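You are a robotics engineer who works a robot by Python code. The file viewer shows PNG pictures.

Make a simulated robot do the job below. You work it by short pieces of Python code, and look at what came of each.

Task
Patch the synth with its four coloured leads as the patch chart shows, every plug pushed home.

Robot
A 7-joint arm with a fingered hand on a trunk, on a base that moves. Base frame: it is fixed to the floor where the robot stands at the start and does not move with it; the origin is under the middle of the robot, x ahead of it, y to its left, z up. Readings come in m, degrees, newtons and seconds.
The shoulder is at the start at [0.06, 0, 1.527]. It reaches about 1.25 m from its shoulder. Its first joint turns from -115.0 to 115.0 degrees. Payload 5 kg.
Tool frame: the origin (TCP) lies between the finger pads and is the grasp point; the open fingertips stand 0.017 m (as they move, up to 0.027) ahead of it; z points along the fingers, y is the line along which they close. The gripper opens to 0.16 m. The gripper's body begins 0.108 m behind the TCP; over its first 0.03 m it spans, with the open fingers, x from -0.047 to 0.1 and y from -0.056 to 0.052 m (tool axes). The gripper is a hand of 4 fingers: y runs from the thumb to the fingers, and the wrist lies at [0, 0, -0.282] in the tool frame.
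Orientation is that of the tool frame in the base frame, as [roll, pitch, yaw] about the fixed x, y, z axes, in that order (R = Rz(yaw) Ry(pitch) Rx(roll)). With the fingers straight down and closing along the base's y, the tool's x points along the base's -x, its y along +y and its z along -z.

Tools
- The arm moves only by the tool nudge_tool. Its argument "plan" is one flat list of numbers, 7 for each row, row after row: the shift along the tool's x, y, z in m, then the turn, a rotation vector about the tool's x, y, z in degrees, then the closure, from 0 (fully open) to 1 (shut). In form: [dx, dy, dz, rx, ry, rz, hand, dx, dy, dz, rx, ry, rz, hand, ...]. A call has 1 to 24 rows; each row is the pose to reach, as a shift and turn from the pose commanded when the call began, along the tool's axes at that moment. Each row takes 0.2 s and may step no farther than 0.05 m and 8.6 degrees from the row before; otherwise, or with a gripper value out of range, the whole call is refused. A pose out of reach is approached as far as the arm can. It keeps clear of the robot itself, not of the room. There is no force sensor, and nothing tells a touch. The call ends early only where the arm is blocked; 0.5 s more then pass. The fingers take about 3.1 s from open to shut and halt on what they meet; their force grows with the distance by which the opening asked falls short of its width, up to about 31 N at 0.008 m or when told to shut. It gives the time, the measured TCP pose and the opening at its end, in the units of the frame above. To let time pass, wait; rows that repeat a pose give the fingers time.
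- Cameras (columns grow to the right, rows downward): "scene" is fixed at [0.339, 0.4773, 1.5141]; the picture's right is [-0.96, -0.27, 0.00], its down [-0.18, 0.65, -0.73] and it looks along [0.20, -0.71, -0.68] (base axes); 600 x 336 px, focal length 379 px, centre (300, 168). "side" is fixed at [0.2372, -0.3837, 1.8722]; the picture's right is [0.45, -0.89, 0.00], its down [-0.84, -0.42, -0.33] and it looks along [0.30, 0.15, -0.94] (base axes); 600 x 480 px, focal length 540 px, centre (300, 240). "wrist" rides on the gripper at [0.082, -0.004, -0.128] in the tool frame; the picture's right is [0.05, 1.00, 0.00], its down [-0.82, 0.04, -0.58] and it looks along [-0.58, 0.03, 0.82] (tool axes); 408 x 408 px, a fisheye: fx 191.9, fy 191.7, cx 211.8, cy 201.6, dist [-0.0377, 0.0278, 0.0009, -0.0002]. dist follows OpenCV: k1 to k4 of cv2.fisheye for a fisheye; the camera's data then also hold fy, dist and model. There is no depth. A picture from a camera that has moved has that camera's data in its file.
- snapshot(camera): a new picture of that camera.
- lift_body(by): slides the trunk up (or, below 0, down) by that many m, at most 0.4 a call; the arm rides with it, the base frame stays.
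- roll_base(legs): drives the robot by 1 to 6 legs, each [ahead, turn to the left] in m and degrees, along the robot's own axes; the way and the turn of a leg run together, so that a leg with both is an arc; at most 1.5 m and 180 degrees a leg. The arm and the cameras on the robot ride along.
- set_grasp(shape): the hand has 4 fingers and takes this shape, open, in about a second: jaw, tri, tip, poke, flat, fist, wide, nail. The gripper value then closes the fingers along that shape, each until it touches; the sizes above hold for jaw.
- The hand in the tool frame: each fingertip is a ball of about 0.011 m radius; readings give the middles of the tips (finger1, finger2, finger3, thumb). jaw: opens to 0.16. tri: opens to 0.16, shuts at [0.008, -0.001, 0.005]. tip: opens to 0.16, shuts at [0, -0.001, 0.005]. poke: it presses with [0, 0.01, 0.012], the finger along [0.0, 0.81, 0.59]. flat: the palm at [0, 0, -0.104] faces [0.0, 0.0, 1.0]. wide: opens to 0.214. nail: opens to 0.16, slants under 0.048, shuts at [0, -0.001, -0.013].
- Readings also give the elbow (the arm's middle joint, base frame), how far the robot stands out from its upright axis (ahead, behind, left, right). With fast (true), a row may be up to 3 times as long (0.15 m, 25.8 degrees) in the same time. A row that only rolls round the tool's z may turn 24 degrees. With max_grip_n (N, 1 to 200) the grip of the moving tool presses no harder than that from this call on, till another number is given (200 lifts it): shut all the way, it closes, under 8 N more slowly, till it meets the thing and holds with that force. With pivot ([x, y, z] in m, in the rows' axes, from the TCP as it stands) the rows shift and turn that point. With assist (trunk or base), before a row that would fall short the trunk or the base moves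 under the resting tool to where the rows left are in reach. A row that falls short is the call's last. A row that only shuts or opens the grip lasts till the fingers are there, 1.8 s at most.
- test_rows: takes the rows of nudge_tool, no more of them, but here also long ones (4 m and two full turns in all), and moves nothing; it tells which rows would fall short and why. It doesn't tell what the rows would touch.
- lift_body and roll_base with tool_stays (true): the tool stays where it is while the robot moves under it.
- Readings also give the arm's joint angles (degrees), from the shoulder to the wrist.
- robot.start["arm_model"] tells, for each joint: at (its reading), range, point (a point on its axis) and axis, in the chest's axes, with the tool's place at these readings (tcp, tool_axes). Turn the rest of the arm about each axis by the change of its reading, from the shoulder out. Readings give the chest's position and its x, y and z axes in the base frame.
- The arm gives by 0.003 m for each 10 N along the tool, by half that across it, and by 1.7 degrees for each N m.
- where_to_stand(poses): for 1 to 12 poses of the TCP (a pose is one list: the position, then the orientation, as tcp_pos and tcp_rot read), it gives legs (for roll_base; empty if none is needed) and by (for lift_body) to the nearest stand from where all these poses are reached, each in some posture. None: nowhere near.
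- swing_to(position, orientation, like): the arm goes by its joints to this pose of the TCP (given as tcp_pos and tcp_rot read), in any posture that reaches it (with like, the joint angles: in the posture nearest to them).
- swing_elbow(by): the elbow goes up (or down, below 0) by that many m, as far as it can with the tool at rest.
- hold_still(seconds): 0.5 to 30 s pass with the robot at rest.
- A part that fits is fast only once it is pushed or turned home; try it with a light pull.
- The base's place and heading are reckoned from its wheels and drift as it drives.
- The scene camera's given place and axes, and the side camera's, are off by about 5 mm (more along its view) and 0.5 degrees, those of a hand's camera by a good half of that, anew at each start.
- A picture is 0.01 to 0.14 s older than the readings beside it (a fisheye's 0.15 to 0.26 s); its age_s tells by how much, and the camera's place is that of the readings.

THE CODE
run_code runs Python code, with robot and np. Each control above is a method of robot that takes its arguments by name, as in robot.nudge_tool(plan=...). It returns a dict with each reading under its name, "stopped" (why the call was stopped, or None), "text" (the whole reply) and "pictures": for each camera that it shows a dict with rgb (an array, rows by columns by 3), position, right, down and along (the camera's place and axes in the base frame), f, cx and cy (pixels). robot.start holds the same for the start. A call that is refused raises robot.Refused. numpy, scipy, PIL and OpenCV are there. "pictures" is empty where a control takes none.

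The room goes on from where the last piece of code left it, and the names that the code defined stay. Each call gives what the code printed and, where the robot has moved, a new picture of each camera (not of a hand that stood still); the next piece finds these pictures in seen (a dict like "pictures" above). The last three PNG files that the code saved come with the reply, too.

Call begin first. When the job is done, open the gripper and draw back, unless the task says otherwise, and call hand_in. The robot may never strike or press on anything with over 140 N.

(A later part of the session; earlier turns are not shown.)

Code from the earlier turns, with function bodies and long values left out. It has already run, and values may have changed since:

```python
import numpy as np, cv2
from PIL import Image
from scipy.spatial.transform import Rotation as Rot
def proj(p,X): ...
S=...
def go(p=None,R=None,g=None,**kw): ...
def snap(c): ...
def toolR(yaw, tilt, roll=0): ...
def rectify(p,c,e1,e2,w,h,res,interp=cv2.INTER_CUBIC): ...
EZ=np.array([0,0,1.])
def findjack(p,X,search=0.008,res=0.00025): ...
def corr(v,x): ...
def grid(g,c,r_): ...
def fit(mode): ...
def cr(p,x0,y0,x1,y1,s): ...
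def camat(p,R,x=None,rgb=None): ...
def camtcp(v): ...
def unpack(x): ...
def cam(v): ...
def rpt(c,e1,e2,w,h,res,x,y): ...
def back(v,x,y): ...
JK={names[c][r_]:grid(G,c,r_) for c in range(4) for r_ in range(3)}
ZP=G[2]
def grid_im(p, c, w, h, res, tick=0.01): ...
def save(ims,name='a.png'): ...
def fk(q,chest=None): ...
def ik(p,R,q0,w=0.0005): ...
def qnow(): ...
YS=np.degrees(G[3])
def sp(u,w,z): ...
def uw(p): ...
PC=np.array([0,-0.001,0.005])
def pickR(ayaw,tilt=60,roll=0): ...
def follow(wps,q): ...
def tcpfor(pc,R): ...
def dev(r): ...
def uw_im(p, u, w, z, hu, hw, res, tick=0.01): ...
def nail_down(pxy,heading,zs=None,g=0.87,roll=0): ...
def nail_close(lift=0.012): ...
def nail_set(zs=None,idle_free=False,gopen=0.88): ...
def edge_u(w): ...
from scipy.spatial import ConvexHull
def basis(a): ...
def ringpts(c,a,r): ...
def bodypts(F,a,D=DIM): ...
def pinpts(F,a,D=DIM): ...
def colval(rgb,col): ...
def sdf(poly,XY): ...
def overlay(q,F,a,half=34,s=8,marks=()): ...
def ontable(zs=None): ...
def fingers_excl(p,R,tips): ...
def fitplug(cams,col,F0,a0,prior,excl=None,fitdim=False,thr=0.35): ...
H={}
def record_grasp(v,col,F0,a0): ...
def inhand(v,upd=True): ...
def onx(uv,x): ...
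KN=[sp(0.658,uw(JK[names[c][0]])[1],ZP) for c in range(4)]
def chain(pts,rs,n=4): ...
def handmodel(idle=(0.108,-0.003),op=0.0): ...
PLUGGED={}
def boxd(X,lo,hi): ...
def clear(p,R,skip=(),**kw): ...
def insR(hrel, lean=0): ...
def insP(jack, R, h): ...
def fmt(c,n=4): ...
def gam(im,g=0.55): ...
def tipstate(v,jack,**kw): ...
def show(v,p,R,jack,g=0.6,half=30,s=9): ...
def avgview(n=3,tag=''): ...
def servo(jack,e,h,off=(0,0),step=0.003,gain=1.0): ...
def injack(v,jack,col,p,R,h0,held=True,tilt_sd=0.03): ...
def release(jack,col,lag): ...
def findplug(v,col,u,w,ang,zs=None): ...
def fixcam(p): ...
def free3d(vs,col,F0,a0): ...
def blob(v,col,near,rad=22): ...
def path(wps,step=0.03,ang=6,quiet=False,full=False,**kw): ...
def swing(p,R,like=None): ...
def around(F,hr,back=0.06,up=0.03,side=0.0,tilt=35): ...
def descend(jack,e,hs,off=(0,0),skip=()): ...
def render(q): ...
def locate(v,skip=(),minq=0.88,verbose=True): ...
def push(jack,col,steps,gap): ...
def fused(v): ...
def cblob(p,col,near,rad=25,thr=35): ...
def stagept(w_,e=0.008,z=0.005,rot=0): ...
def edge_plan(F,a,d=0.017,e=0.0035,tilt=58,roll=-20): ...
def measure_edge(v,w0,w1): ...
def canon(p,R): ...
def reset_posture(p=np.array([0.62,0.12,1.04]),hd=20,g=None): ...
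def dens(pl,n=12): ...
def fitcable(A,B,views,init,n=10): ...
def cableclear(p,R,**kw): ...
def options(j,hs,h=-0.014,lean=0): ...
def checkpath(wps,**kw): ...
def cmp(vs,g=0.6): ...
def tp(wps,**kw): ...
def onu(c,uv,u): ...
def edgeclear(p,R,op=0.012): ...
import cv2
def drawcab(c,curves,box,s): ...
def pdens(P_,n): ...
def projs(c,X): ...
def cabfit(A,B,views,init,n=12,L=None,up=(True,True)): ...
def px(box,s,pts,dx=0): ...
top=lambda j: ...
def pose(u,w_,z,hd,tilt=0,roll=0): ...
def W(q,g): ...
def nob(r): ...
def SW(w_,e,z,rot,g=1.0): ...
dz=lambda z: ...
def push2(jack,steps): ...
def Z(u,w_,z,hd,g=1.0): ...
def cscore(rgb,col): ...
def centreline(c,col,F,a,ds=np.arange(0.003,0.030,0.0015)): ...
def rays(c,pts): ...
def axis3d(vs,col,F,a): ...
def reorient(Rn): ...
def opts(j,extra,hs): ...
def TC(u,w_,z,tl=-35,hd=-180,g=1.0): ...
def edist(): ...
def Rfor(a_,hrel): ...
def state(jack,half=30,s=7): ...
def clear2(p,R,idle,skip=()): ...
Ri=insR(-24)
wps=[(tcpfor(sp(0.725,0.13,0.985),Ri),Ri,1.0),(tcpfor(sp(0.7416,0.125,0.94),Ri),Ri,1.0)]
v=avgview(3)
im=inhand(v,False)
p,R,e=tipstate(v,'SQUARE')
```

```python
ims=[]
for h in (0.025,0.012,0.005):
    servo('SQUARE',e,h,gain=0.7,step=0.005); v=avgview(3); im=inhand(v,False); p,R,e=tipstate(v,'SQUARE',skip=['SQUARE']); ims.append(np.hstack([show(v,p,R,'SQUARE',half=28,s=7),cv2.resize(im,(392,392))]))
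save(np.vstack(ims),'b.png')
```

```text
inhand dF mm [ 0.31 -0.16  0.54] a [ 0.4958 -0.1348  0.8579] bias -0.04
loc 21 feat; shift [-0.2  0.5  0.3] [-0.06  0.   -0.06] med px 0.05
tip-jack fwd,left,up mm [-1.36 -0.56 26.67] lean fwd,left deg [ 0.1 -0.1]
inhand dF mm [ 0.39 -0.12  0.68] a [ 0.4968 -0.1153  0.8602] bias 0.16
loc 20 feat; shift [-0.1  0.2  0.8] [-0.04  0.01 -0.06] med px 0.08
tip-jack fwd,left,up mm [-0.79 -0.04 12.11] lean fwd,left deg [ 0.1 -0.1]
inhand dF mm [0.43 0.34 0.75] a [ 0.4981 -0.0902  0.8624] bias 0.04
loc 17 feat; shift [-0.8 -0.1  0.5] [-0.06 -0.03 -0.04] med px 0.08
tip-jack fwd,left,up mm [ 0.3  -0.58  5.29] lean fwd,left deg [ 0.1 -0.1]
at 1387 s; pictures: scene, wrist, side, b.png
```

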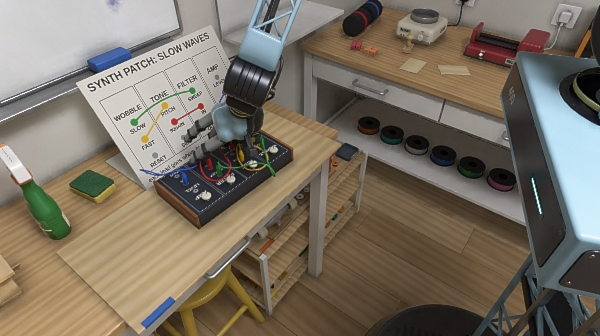

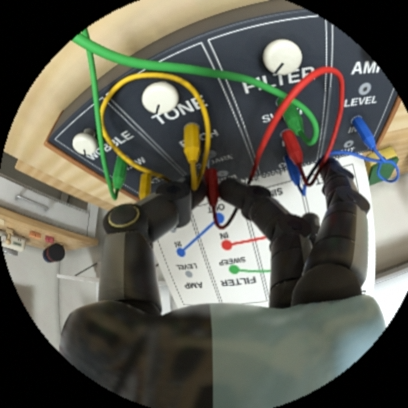

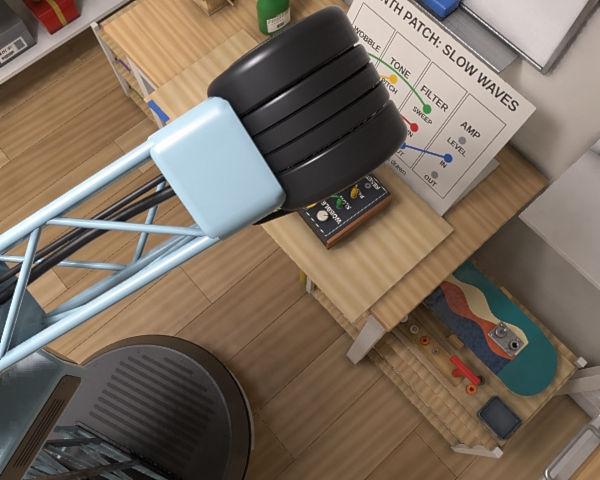

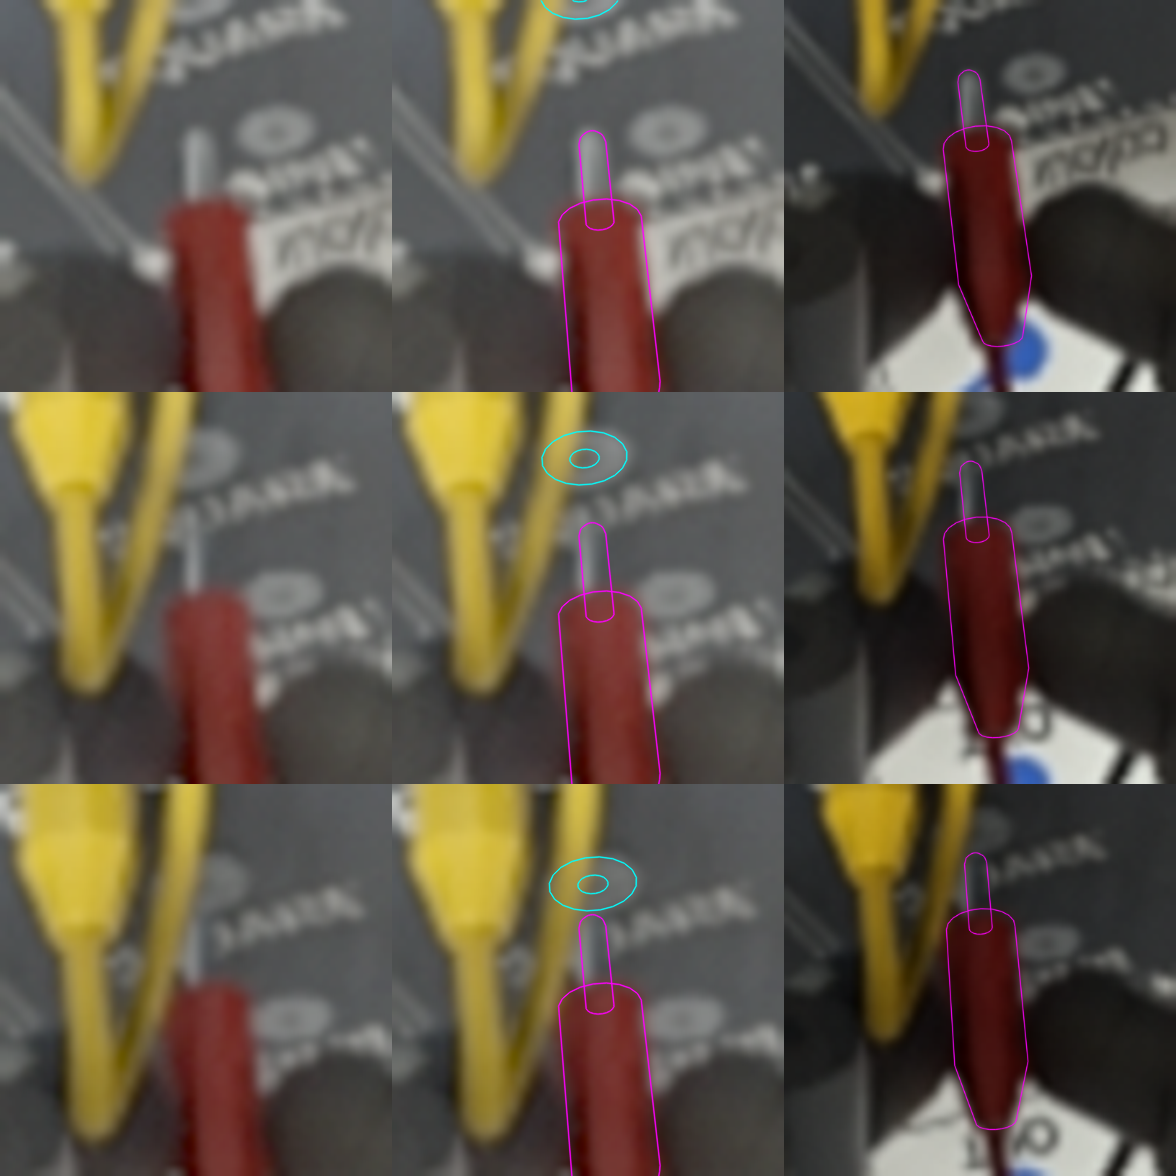

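```python
H['F']=H['F']+H['a']*0.0005
ims=[]
for h,gn in ((0.002,0.7),(0.0005,0.5),(-0.002,0.0),(-0.0045,0.0)):
    if h==-0.002:
        hd_=-S['R'][:,0]*[1,1,0]; hd_/=np.linalg.norm(hd_)
        if np.linalg.norm(e[:2])>0.0013: print('off too much'); break
    r=servo('SQUARE',e,h,off=(0,0.0002),gain=gn); v,p,R,e,im=state('SQUARE',half=26,s=7); ims.append(im)
save(np.vstack([np.hstack(ims[:2]),np.hstack(ims[2:])]) if len(ims)==4 else np.vstack(ims),'b.png')
```

```text
loc 16 feat; shift [-0.4  0.3  0.7] [-0.04  0.   -0.1 ] med px 0.1
tip-jack fwd,left,up mm [-0.09 -0.05  1.46] lean fwd,left deg [ 0.  -0.1]
  w 0.0086 lag [-1.2 -0.   0.8] [-0.06  0.05 -0.05] pinch [ 0.1 -1.4 33.1] f1 h 31.8 [[0.0301, 0.1011, 0.0015], [0.0006, 0.0147, 0.0065], [0.0001, -0.0174, 0.0033]]
loc 16 feat; shift [-0.4  0.5  0.6] [-0.01  0.03 -0.07] med px 0.1
tip-jack fwd,left,up mm [-0.01  0.2   0.3 ] lean fwd,left deg [-0.  -0.1]
  w 0.0086 lag [-1.1  0.   0.6] [-0.02  0.06 -0.01] pinch [ 0.3 -1.2 32. ] f1 h 30.7 [[0.0301, 0.1011, 0.0015], [0.0006, 0.0147, 0.0065], [0.0001, -0.0174, 0.0033]]
loc 18 feat; shift [-0.3  0.1  0.7] [ 0.02  0.01 -0.08] med px 0.14
tip-jack fwd,left,up mm [ 0.19  0.23 -1.15] lean fwd,left deg [-0.  -0.1]
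  w 0.0086 lag [-0.9 -0.1  1.5] [-0.02  0.06 -0.03] pinch [ 0.5 -1.3 30.5] f1 h 29.3 [[0.0301, 0.1011, 0.0015], [0.0006, 0.0147, 0.0065], [0.0001, -0.0174, 0.0033]]
loc 14 feat; shift [-0.4  0.1  1.1] [-0.    0.   -0.11] med px 0.08
tip-jack fwd,left,up mm [ 0.49  0.39 -3.88] lean fwd,left deg [ 0.  -0.1]
  w 0.0087 lag [-0.6 -0.3  2.1] [-0.05  0.03 -0.05] pinch [ 0.8 -1.3 27.8] f1 h 26.5 [[0.0301, 0.1011, 0.0015], [0.0006, 0.0147, 0.0065], [0.0001, -0.0174, 0.0033]]
at 1392 s; pictures: scene, wrist, side, b.png
```

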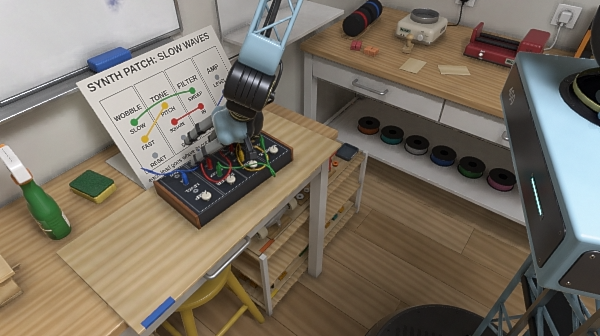

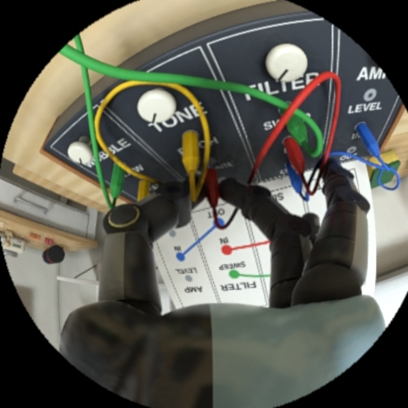

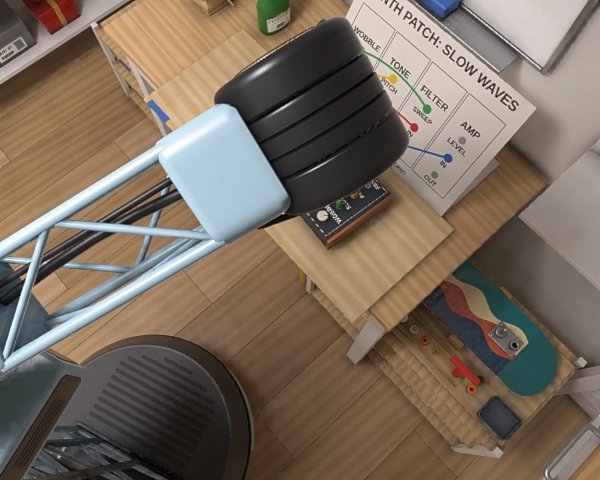

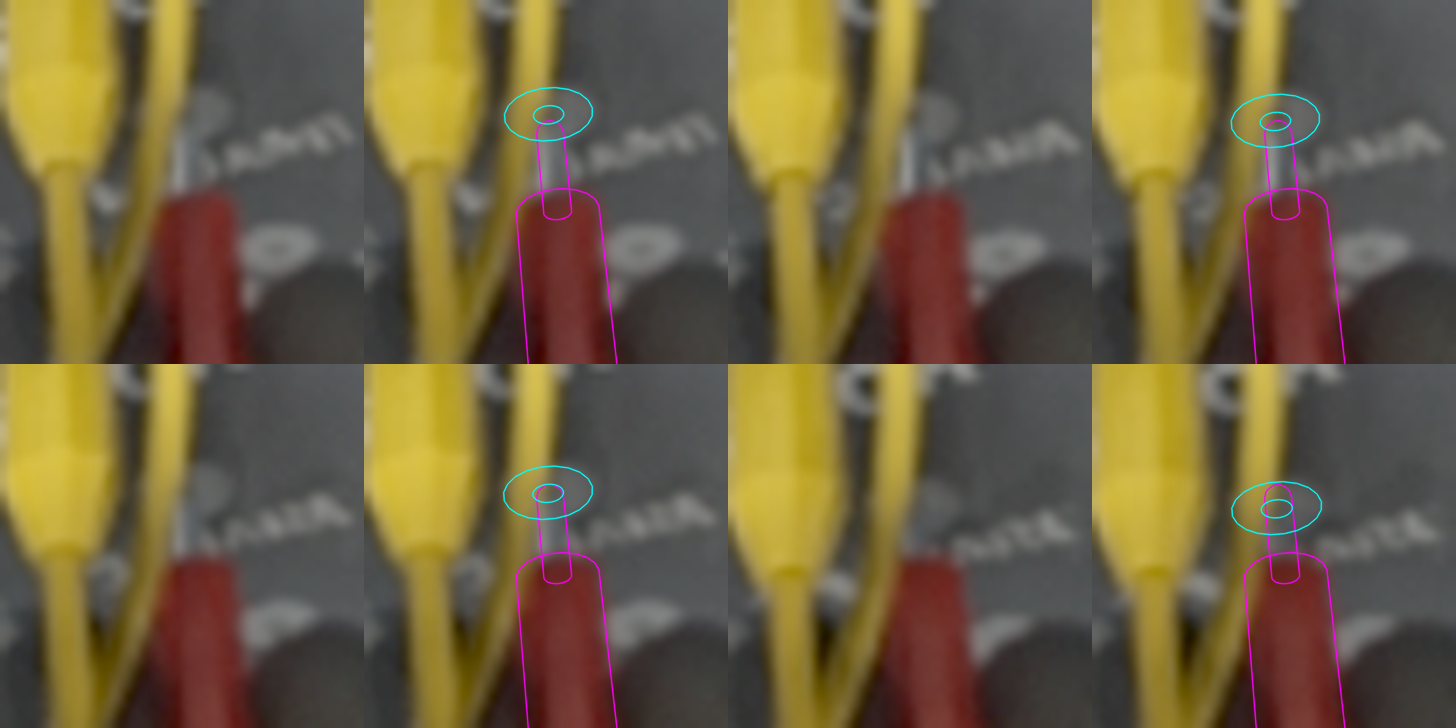

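```python
servo('SQUARE',e,-0.0058,gain=0.0); v,p,R,e,im=state('SQUARE',half=30,s=6); ims=[im]
go(g=1.0,max_grip_n=25); robot.hold_still(seconds=0.6)
for s_ in (0.004,0.004,0.003):
    path([(S['p']+dz(-s_),S['R'],1.0)],step=0.002,quiet=True)
    v,p,R,e,im=state('SQUARE',half=30,s=6); ims.append(im)
    lag=(p-S['p'])[2]
    if lag>0.0065: break
save(np.vstack([np.hstack(ims[:2]),np.hstack(ims[2:])]) if len(ims)==4 else np.vstack(ims),'b.png')
```

```text
loc 14 feat; shift [-0.6 -0.4  0.7] [ 0.01  0.   -0.09] med px 0.1
tip-jack fwd,left,up mm [ 0.86 -0.54 -6.42] lean fwd,left deg [-0. -0.]
  w 0.0087 lag [-1.2 -1.1  1.5] [ 0.02  0.03 -0.03] pinch [ 0.7 -2.3 25.3] f1 h 24.1 [[0.0301, 0.1011, 0.0015], [0.0006, 0.0147, 0.0065], [0.0001, -0.0174, 0.0033]]
t 1393.4 stop None p [ 0.7187 -0.2149  0.8842] rot [173.0, 29.8, 126.4] w 0.0087 dp_mm [-1.5 -0.7  0.4] dR [0.02 0.03 0.09]
loc 16 feat; shift [0.2 0.7 0.3] [ 0.    0.02 -0.1 ] med px 0.19
tip-jack fwd,left,up mm [ 1.14 -0.06 -9.1 ] lean fwd,left deg [-0.  -0.1]
  w 0.0089 lag [-0.6 -1.1  2.8] [-0.03  0.06 -0.06] pinch [ 1.2 -2.  22.6] f1 h 18.7 [[0.0307, 0.0964, 0.0036], [-0.0001, 0.0131, 0.0061], [-0.0003, -0.015, 0.0029]]
loc 16 feat; shift [-0.1  0.1  0.4] [-0.    0.04 -0.13] med px 0.11
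tip-jack fwd,left,up mm [  0.27  -0.12 -11.56] lean fwd,left deg [ 0.  -0.1]
  w 0.009 lag [-1.1 -0.4  4.3] [-0.07  0.07 -0.08] pinch [ 0.4 -1.6 20.1] f1 h 16.2 [[0.0307, 0.0964, 0.0036], [0.0001, 0.0124, 0.0045], [-0.0003, -0.015, 0.0029]]
loc 13 feat; shift [-0.2 -0.8  0.7] [-0.04  0.06 -0.08] med px 0.13
tip-jack fwd,left,up mm [  0.43  -0.35 -15.36] lean fwd,left deg [ 0. -0.]
  w 0.009 lag [-1.3 -0.7  3.5] [-0.04  0.02 -0.02] pinch [ 0.4 -1.9 16.3] f1 h 12.5 [[0.0307, 0.0964, 0.0036], [0.0001, 0.0124, 0.0045], [-0.0003, -0.015, 0.0029]]
at 1397 s; pictures: scene, wrist, side, b.png
```

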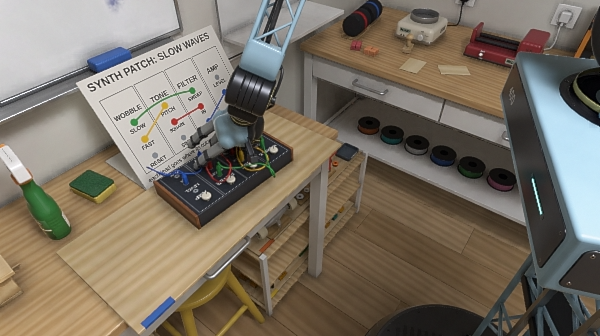

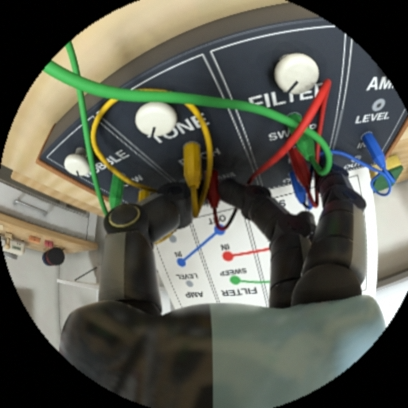

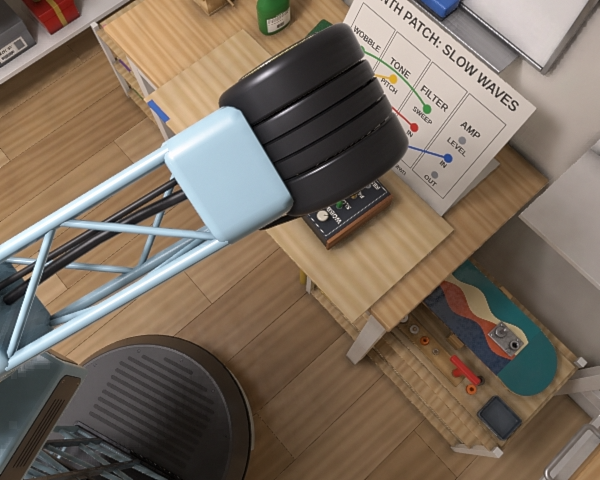

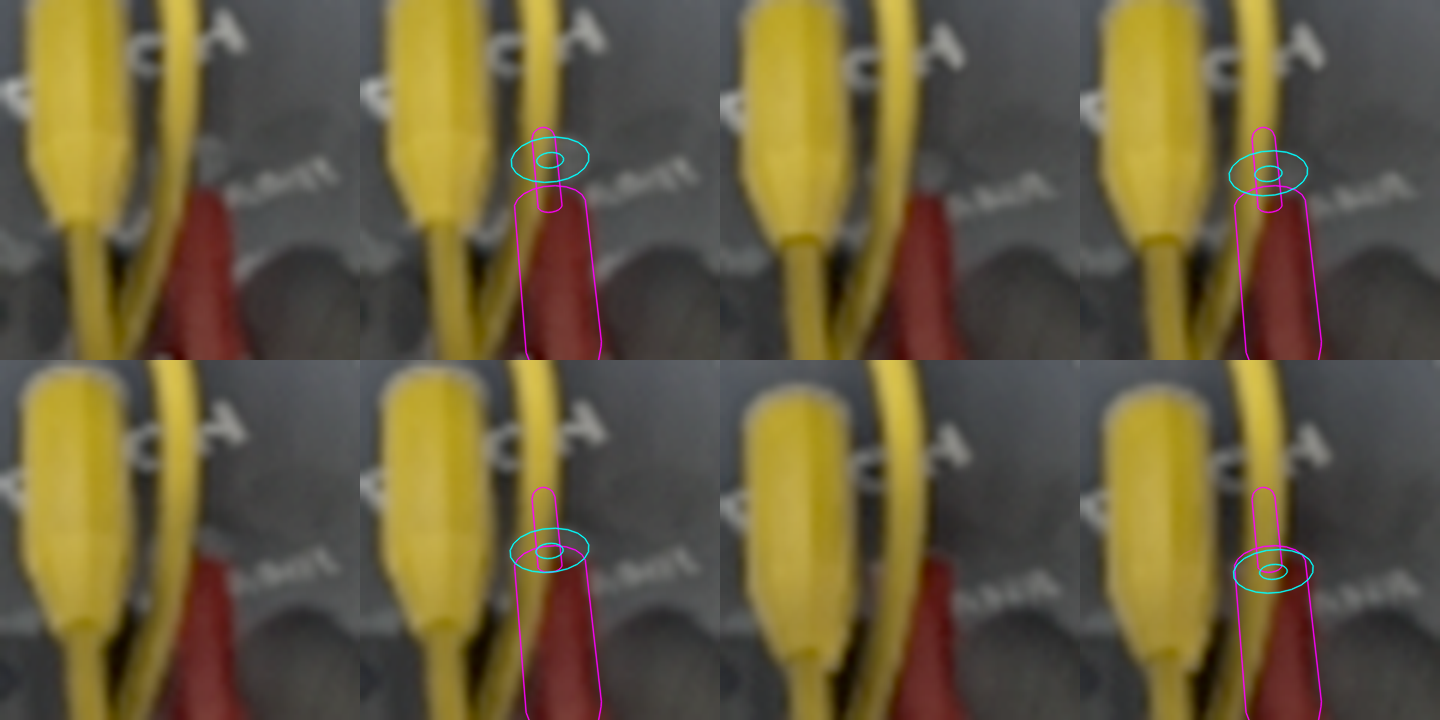

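```python
hd_=-S['R'][:,0]*[1,1,0]; hd_/=np.linalg.norm(hd_)
pcn=S['p']+S['R']@PC; Rn=Rot.from_rotvec(hd_*np.radians(1.5)).as_matrix()@S['R']
print((Rn@[0,0.1,0])[2]-(S['R']@[0,0.1,0])[2])
path([(tcpfor(pcn,Rn),Rn,1.0)],ang=0.5,quiet=True)
ims=[]
for s_ in (0.002,0.0015,0.0015):
    path([(S['p']+dz(-s_),S['R'],1.0)],step=0.002,quiet=True)
    v,p,R,e,im=state('SQUARE',half=30,s=6); ims.append(im)
    lag=(p-S['p'])[2]
    if lag>0.0068: break
save(np.vstack(ims),'b.png')
```

```text
0.0025945123596066554
loc 13 feat; shift [-0.2  0.2  0.1] [-0.08  0.1  -0.16] med px 0.11
tip-jack fwd,left,up mm [  0.53   0.32 -15.8 ] lean fwd,left deg [0.1 1.2]
  w 0.0094 lag [-1.3 -0.7  5.1] [-0.29  0.16 -0.14] pinch [ 0.5 -2.  15.8] f1 h 14.0 [[0.0307, 0.0964, 0.0036], [0.0001, 0.0124, 0.0045], [-0.0003, -0.015, 0.0029]]
loc 14 feat; shift [-0.1  0.3 -0.1] [-0.16  0.04 -0.13] med px 0.14
tip-jack fwd,left,up mm [  0.68   0.38 -16.15] lean fwd,left deg [0.3 1.2]
  w 0.0092 lag [-1.2 -0.7  6.2] [-0.4   0.09 -0.17] pinch [ 0.6 -2.  15.5] f1 h 13.6 [[0.0307, 0.0964, 0.0036], [0.0001, 0.0124, 0.0045], [-0.0003, -0.015, 0.0029]]
loc 13 feat; shift [-0.1  0.2 -0.2] [-0.06  0.01 -0.19] med px 0.11
tip-jack fwd,left,up mm [  0.64   0.39 -16.41] lean fwd,left deg [0.2 1.3]
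  w 0.0093 lag [-1.2 -0.7  7.5] [-0.27  0.   -0.25] pinch [ 0.5 -2.  15.2] f1 h 13.6 [[0.0307, 0.0964, 0.0036], [-0.0012, 0.0137, 0.005], [-0.0003, -0.015, 0.0029]]
at 1401 s; pictures: scene, wrist, side, b.png
```

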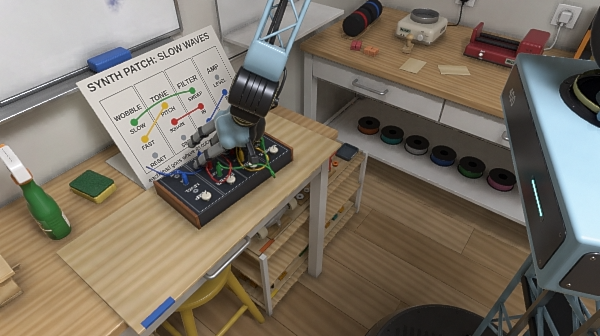

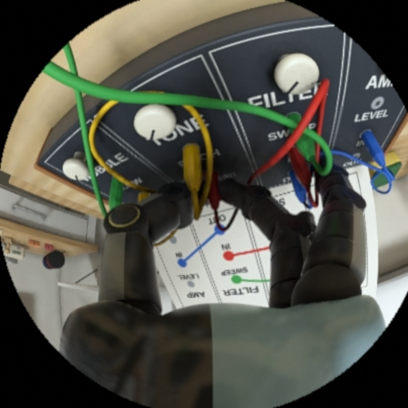

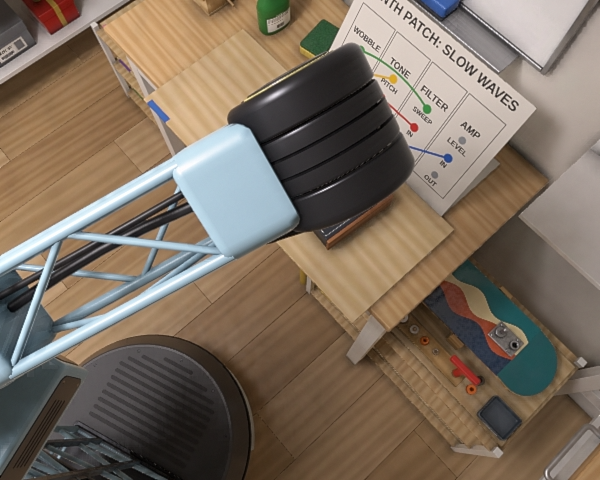

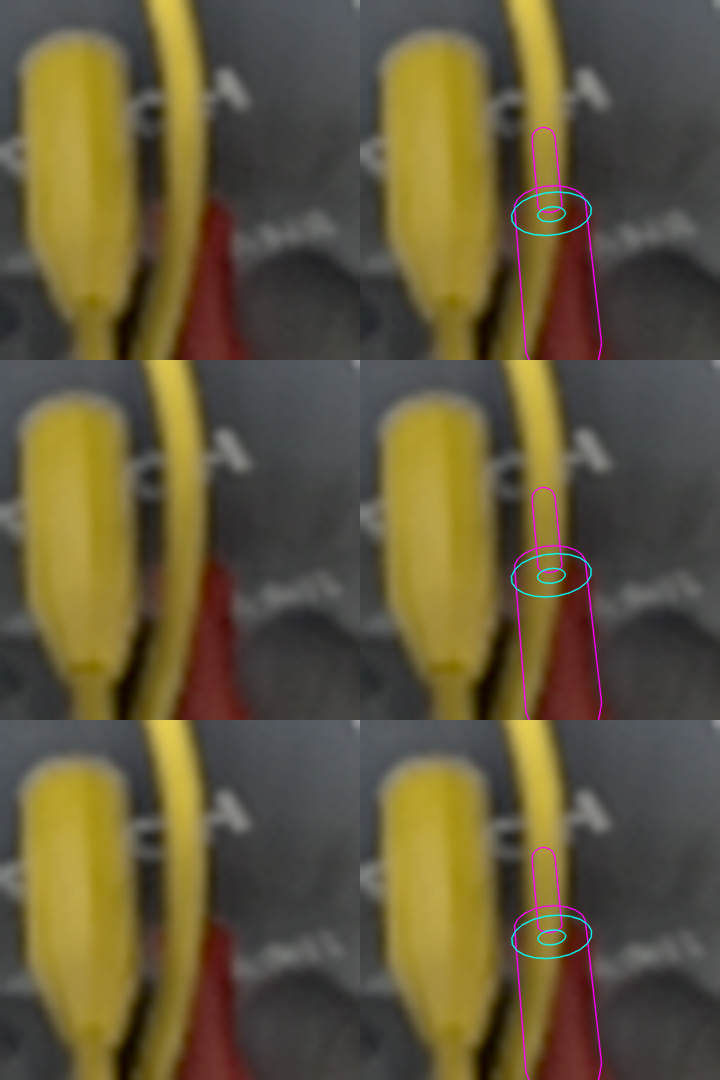

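```python
im=release('SQUARE','r',lag-0.0015)
wps=[(S['p']-S['R'][:,2]*0.005+dz(0.025),S['R'],0.86),(S['p']-S['R'][:,2]*0.01+dz(0.06),S['R'],0.85)]
checkpath([w_[:2] for w_ in wps],op=0.006,skip=('SQUARE',))
tp(wps,step=0.008,max_grip_n=5); edist()
v=avgview(3); p,R=locate(v); F,a,im2=injack(v,'SQUARE','r',p,R,0.0005)
save([im,im2])
```

```text
loc 19 feat; shift [ 0.3 -0.3 -0.1] [-0.02  0.   -0.14] med px 0.1
SQUARE gap mm 4.6 xy [0.3 3.2] lean [5.5 1.7] bias -0.43
clear: f1~blue -9 thumb-PITCH 12 thumb~green 13 f1-AIN 19 f1-FIN 25 f2-PITCH 41
every row is in reach
fingertips at the last pose, as now bent (base frame): [[0.784, -0.103, 0.97], [0.73, -0.195, 0.954], [0.815, -0.144, 1.001], [0.693, -0.224, 0.95]]
t 1407.8 stop None p [ 0.7099 -0.2059  0.9556] rot [171.4, 29.6, 125.6] w 0.0239 dp_mm [-1.2  1.4 -1. ] dR [0.11 0.23 0.08]
elbow [ 0.407  -0.2872  1.5874] scene 0.77 side 0.35 [43.0, 59.8, 36.2, 117.5, 54.4, -42.5, -126.2]
loc 21 feat; shift [ 0.2  0.4 -0.2] [-0.07 -0.02 -0.14] med px 0.06
SQUARE gap mm 3.1 xy [0.4 0.7] lean [1.7 0.8] bias 0.33
at 1408 s; pictures: scene, wrist, side, a.png
```

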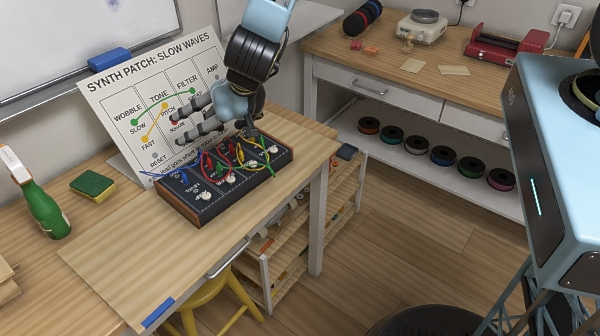

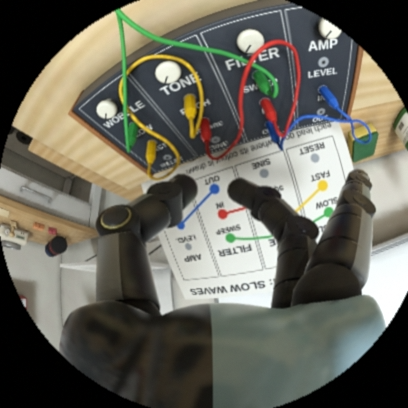

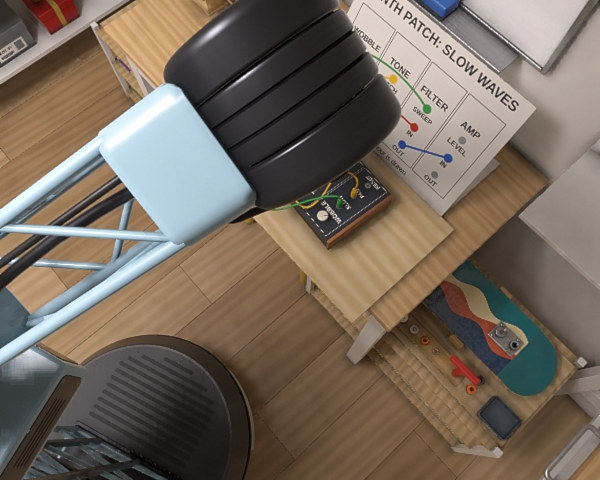

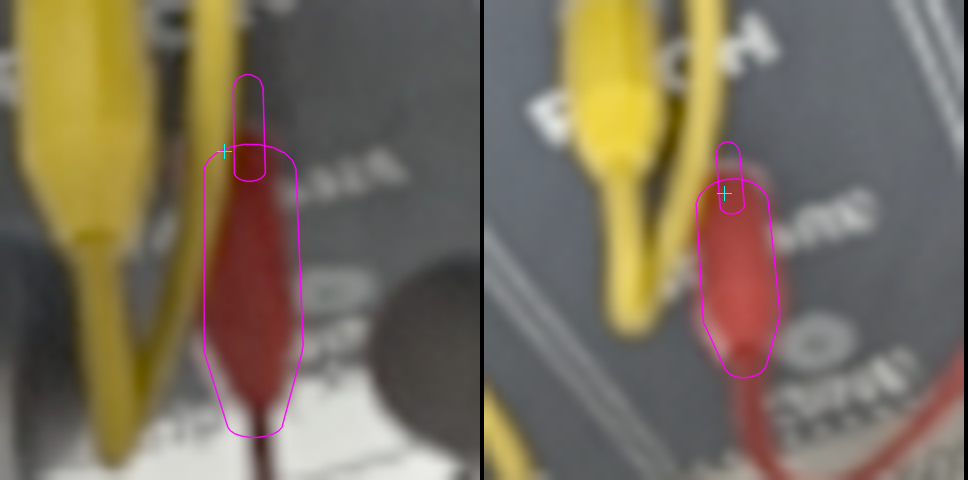

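```python
tp([(S['p']+dz(0.05),S['R'],0.3)])
CV=[]
for (u_,w_,hd_) in ((0.72,0.20,-38),(0.72,0.15,-8),(0.72,0.12,25),(0.70,0.23,28)):
    R_=toolR(YS+hd_,48); p_=sp(u_,w_,1.015)
    checkpath([(p_,R_)],op=0.05,idle=(0.125,-0.015))
    tp([(p_,R_,0.3)],step=0.02); edist(); robot.hold_still(seconds=0.5)
    v=avgview(4); p,R=locate(v); CV.append((v,p,R))
save(np.hstack([c_[0]['rgb'] for c_ in CV]),'a.png')
def seat(v,p,R,j,half=16,s=7):
    q=camat(p,R,rgb=gam(v['rgb'],0.75)); J=JK[j]; c=proj(q,J+dz(0.014)); x0,y0=(c-half).astype(int)
    if min(x0,y0)<0 or max(x0,y0)+2*half>408: return np.zeros((2*half*s,2*half*s,3),np.uint8)
    im=cr(q,x0,y0,x0+2*half,y0+2*half,s).copy(); T=lambda p:((p-[x0,y0]+0.5)*s-0.5)
    pl=T(proj(q,bodypts(J,-EZ))); cv2.polylines(im,[np.round(pl[ConvexHull(pl).vertices]*16).astype(np.int32)],True,(255,0,255),1,cv2.LINE_AA,4)
    return im
order=['SLOW','FAST','PITCH','SQUARE','SWEEP','FIN','FOUT','AIN']
save(np.vstack([np.hstack([seat(*c_,j,half=18,s=6) for j in order]) for c_ in CV]),'b.png')
```

```text
every row is in reach
fingertips at the last pose, as now bent (base frame): [[0.784, -0.103, 1.02], [0.731, -0.195, 1.004], [0.815, -0.144, 1.051], [0.693, -0.224, 1.0]]
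t 1409.1 stop None p [ 0.7104 -0.2066  1.0067] rot [171.4, 29.6, 125.6] w 0.0581 dp_mm [-0.7  0.7  0.1] dR [0.11 0.23 0.08]
clear: f1~blue 26 f3~blue 85 f2~blue 90 thumb~green 95 thumb-SLOW 97 thumb-PITCH 101
every row is in reach
fingertips at the last pose, as now bent (base frame): [[0.832, -0.057, 1.002], [0.776, -0.123, 1.011], [0.85, -0.092, 1.047], [0.695, -0.161, 1.012]]
t 1410.9 stop None p [ 0.7331 -0.138   1.0121] rot [-179.7, 48.1, 115.8] w 0.1104 dp_mm [-1.2  0.3 -2.9] dR [-0.18  0.14 -0.23]
elbow [ 0.4819 -0.1563  1.5827] scene 0.65 side 0.44 [23.3, 59.9, 34.9, 112.3, 71.4, -70.3, -117.6]
loc 19 feat; shift [-1.   0.3 -1. ] [-0.01 -0.11 -0.05] med px 0.09
clear: f1~blue 26 cam~green 79 f3~blue 80 f1-AIN 102 thumb-PITCH 109 f2-FIN 109
every row is in reach
fingertips at the last pose, as now bent (base frame): [[0.756, -0.063, 1.002], [0.753, -0.132, 1.01], [0.79, -0.085, 1.047], [0.677, -0.241, 1.012]]
t 1413.6 stop None p [ 0.7115 -0.1822  1.0154] rot [-179.8, 48.0, 146.0] w 0.1104 dp_mm [-0.8  1.   0.4] dR [-0.11  0.08  0.04]
elbow [ 0.4246 -0.2238  1.6207] scene 0.71 side 0.35 [34.7, 54.5, 30.2, 126.7, 35.7, -56.7, -119.1]
loc 11 feat; shift [ 0.1  0.3 -0.5] [ 0.01 -0.04 -0.14] med px 0.05
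clear: f1~blue 60 cam~green 73 f1~green 74 f1-AIN 107 thumb-FAST 108 f2-SWEEP 108
every row is in reach
fingertips at the last pose, as now bent (base frame): [[0.671, -0.085, 1.002], [0.705, -0.144, 1.01], [0.71, -0.085, 1.047], [0.701, -0.278, 1.012]]
t 1416.4 stop None p [ 0.6996 -0.2105  1.0166] rot [-179.9, 48.0, 178.9] w 0.1104 dp_mm [ 0.6 -0.4  1.6] dR [-0.07  0.    0.02]
elbow [ 0.3346 -0.3332  1.6207] scene 0.82 side 0.27 [53.5, 54.8, 30.9, 127.7, -8.5, -37.1, -123.6]
loc 22 feat; shift [0.3 0.4 0. ] [ 0.08 -0.01 -0.14] med px 0.05
clear: cam~green 71 f2~blue 80 f1~green 81 f3~blue 90 thumb-SQUARE 108 f2-SWEEP 109
every row is in reach
fingertips at the last pose, as now bent (base frame): [[0.695, 0.02, 1.002], [0.732, -0.036, 1.01], [0.734, 0.023, 1.047], [0.735, -0.17, 1.012]]
t 1419.2 stop None p [ 0.7297 -0.1027  1.0144] rot [179.9, 48.0, -178.3] w 0.1104 dp_mm [ 0.1 -0.1 -0.6] dR [ 0.07  0.   -0.03]
elbow [ 0.3972 -0.2699  1.6181] scene 0.76 side 0.32 [41.7, 55.1, 31.4, 128.1, 0.8, -41.6, -125.1]
loc 15 feat; shift [ 0.3 -0.6  0.2] [-0.01 -0.06 -0.17] med px 0.07
at 1420 s; pictures: scene, wrist, side, a.png, b.png
```

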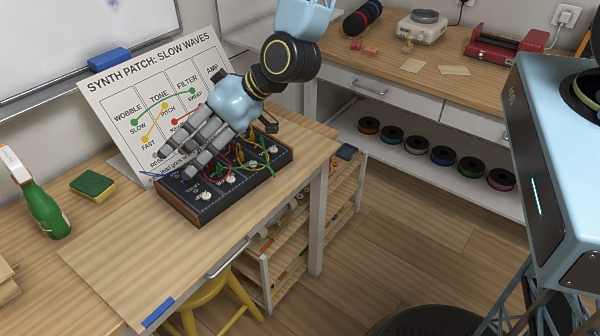

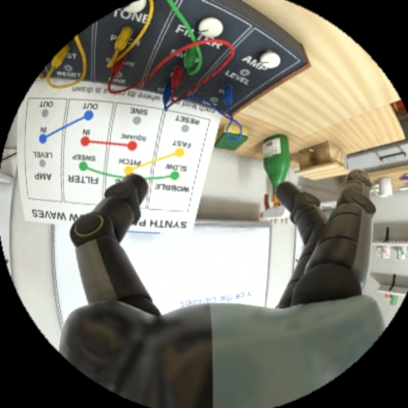

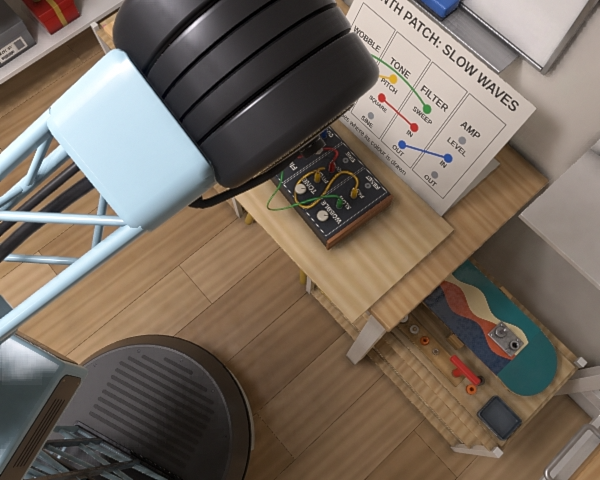

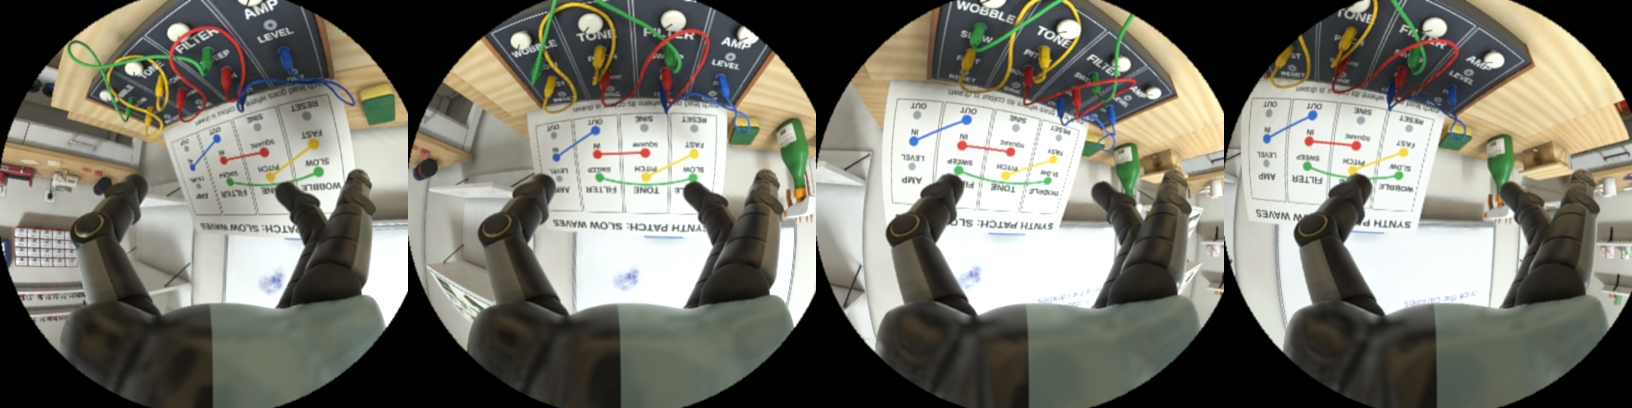

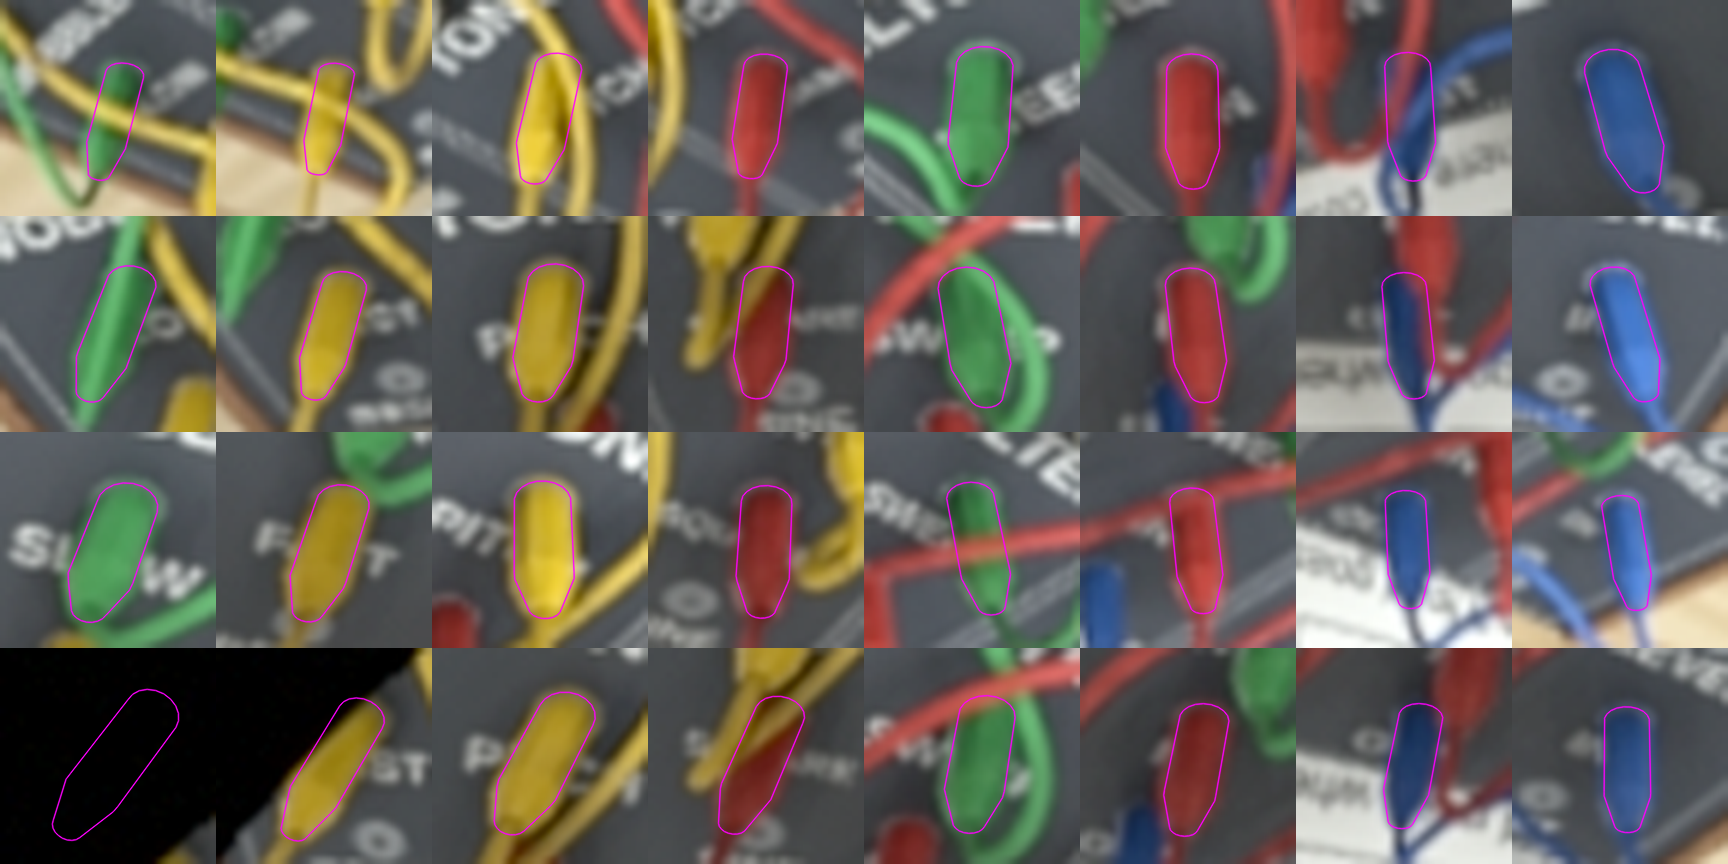

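```python
good={'SLOW':[2],'FAST':[1,2],'PITCH':[1,2,3],'SQUARE':[0,2],'SWEEP':[0],'FIN':[0,1,3],'FOUT':[2,3],'AIN':[0,1,3]}
for j,idx in good.items():
    for i in idx:
        v_,p_,R_=CV[i]; injack(v_,j,PLUGGED[j],p_,R_,0.0005,held=False,tilt_sd=0.01)
print(robot.start['tcp_pos'],robot.start['tcp_rot'])
R_=toolR(YS+28,20)
tp([(sp(0.66,0.25,1.07),toolR(YS+28,35),0.3),(sp(0.52,0.36,1.08),R_,0.0)],step=0.03); edist()
robot.hold_still(seconds=3)
s0=robot.start['pictures']; s1={k:snap(k) for k in('side','scene')}
save([cr(s0['side'],220,60,410,260,4),cr(s1['side'],220,60,410,260,4)],'a.png')
save(np.vstack([np.hstack([s0['side']['rgb'],s1['side']['rgb']]),np.hstack([s0['scene']['rgb'],s1['scene']['rgb']])]),'b.png')
```

```text
SLOW gap mm 1.2 xy [0.  0.1] lean [-0.2 -0.4] bias 0.41
FAST gap mm 2.1 xy [-0.1 -0.1] lean [ 0.1 -0.1] bias 0.37
FAST gap mm -0.3 xy [0.1 0.2] lean [0.2 0.2] bias 0.52
PITCH gap mm 5.3 xy [ 0.5 -0.3] lean [-9.7  0.1] bias 1.57
PITCH gap mm 3.3 xy [0.1 0.3] lean [-2.1 -1.9] bias 0.64
PITCH gap mm 4.0 xy [ 0.5 -0.5] lean [-13.1   2.1] bias 1.39
SQUARE gap mm 2.6 xy [-0.6 -0. ] lean [-0.3 -0.1] bias 0.54
SQUARE gap mm 2.0 xy [-0.   0.2] lean [-0.2  0.7] bias 0.42
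SWEEP gap mm 2.8 xy [-0.2 -0.4] lean [3.  7.7] bias 0.86
FIN gap mm 2.1 xy [-0.6 -0.1] lean [ 0.1 -0. ] bias 0.52
FIN gap mm 2.6 xy [0.  0.2] lean [0.  1.6] bias 0.53
FIN gap mm 2.2 xy [0.  0.1] lean [0.1 2.1] bias 0.77
FOUT gap mm -0.2 xy [-0.   0.3] lean [ 0.2 -0. ] bias 0.29
FOUT gap mm 1.0 xy [-0.  0.] lean [ 0.1 -1.4] bias 0.50
AIN gap mm 1.4 xy [0.  0.1] lean [ 0.1 -0. ] bias 0.54
AIN gap mm 2.0 xy [-0.   0.7] lean [-0.2  0.6] bias 0.37
AIN gap mm 2.4 xy [-0.   0.5] lean [0.  0.3] bias 0.52
[0.302, -0.67, 1.0954] [-180.0, 0.0, 180.0]
every row is in reach
fingertips at the last pose, as now bent (base frame): [[0.588, 0.216, 1.083], [0.626, 0.16, 1.073], [0.644, 0.219, 1.104], [0.629, 0.026, 1.075]]
t 1422.7 stop None p [0.6245 0.0958 1.0799] rot [180.0, 20.2, -178.2] w 0.1596 dp_mm [-1.   2.3 -0.1] dR [ 0.01 -0.2  -0.01]
elbow [0.3457 0.0592 1.7712] scene 0.49 side 0.47 [-11.6, 30.9, -0.4, 131.1, 56.9, -3.7, -137.9]
at 1426 s; pictures: scene, wrist, side, a.png, b.png
```

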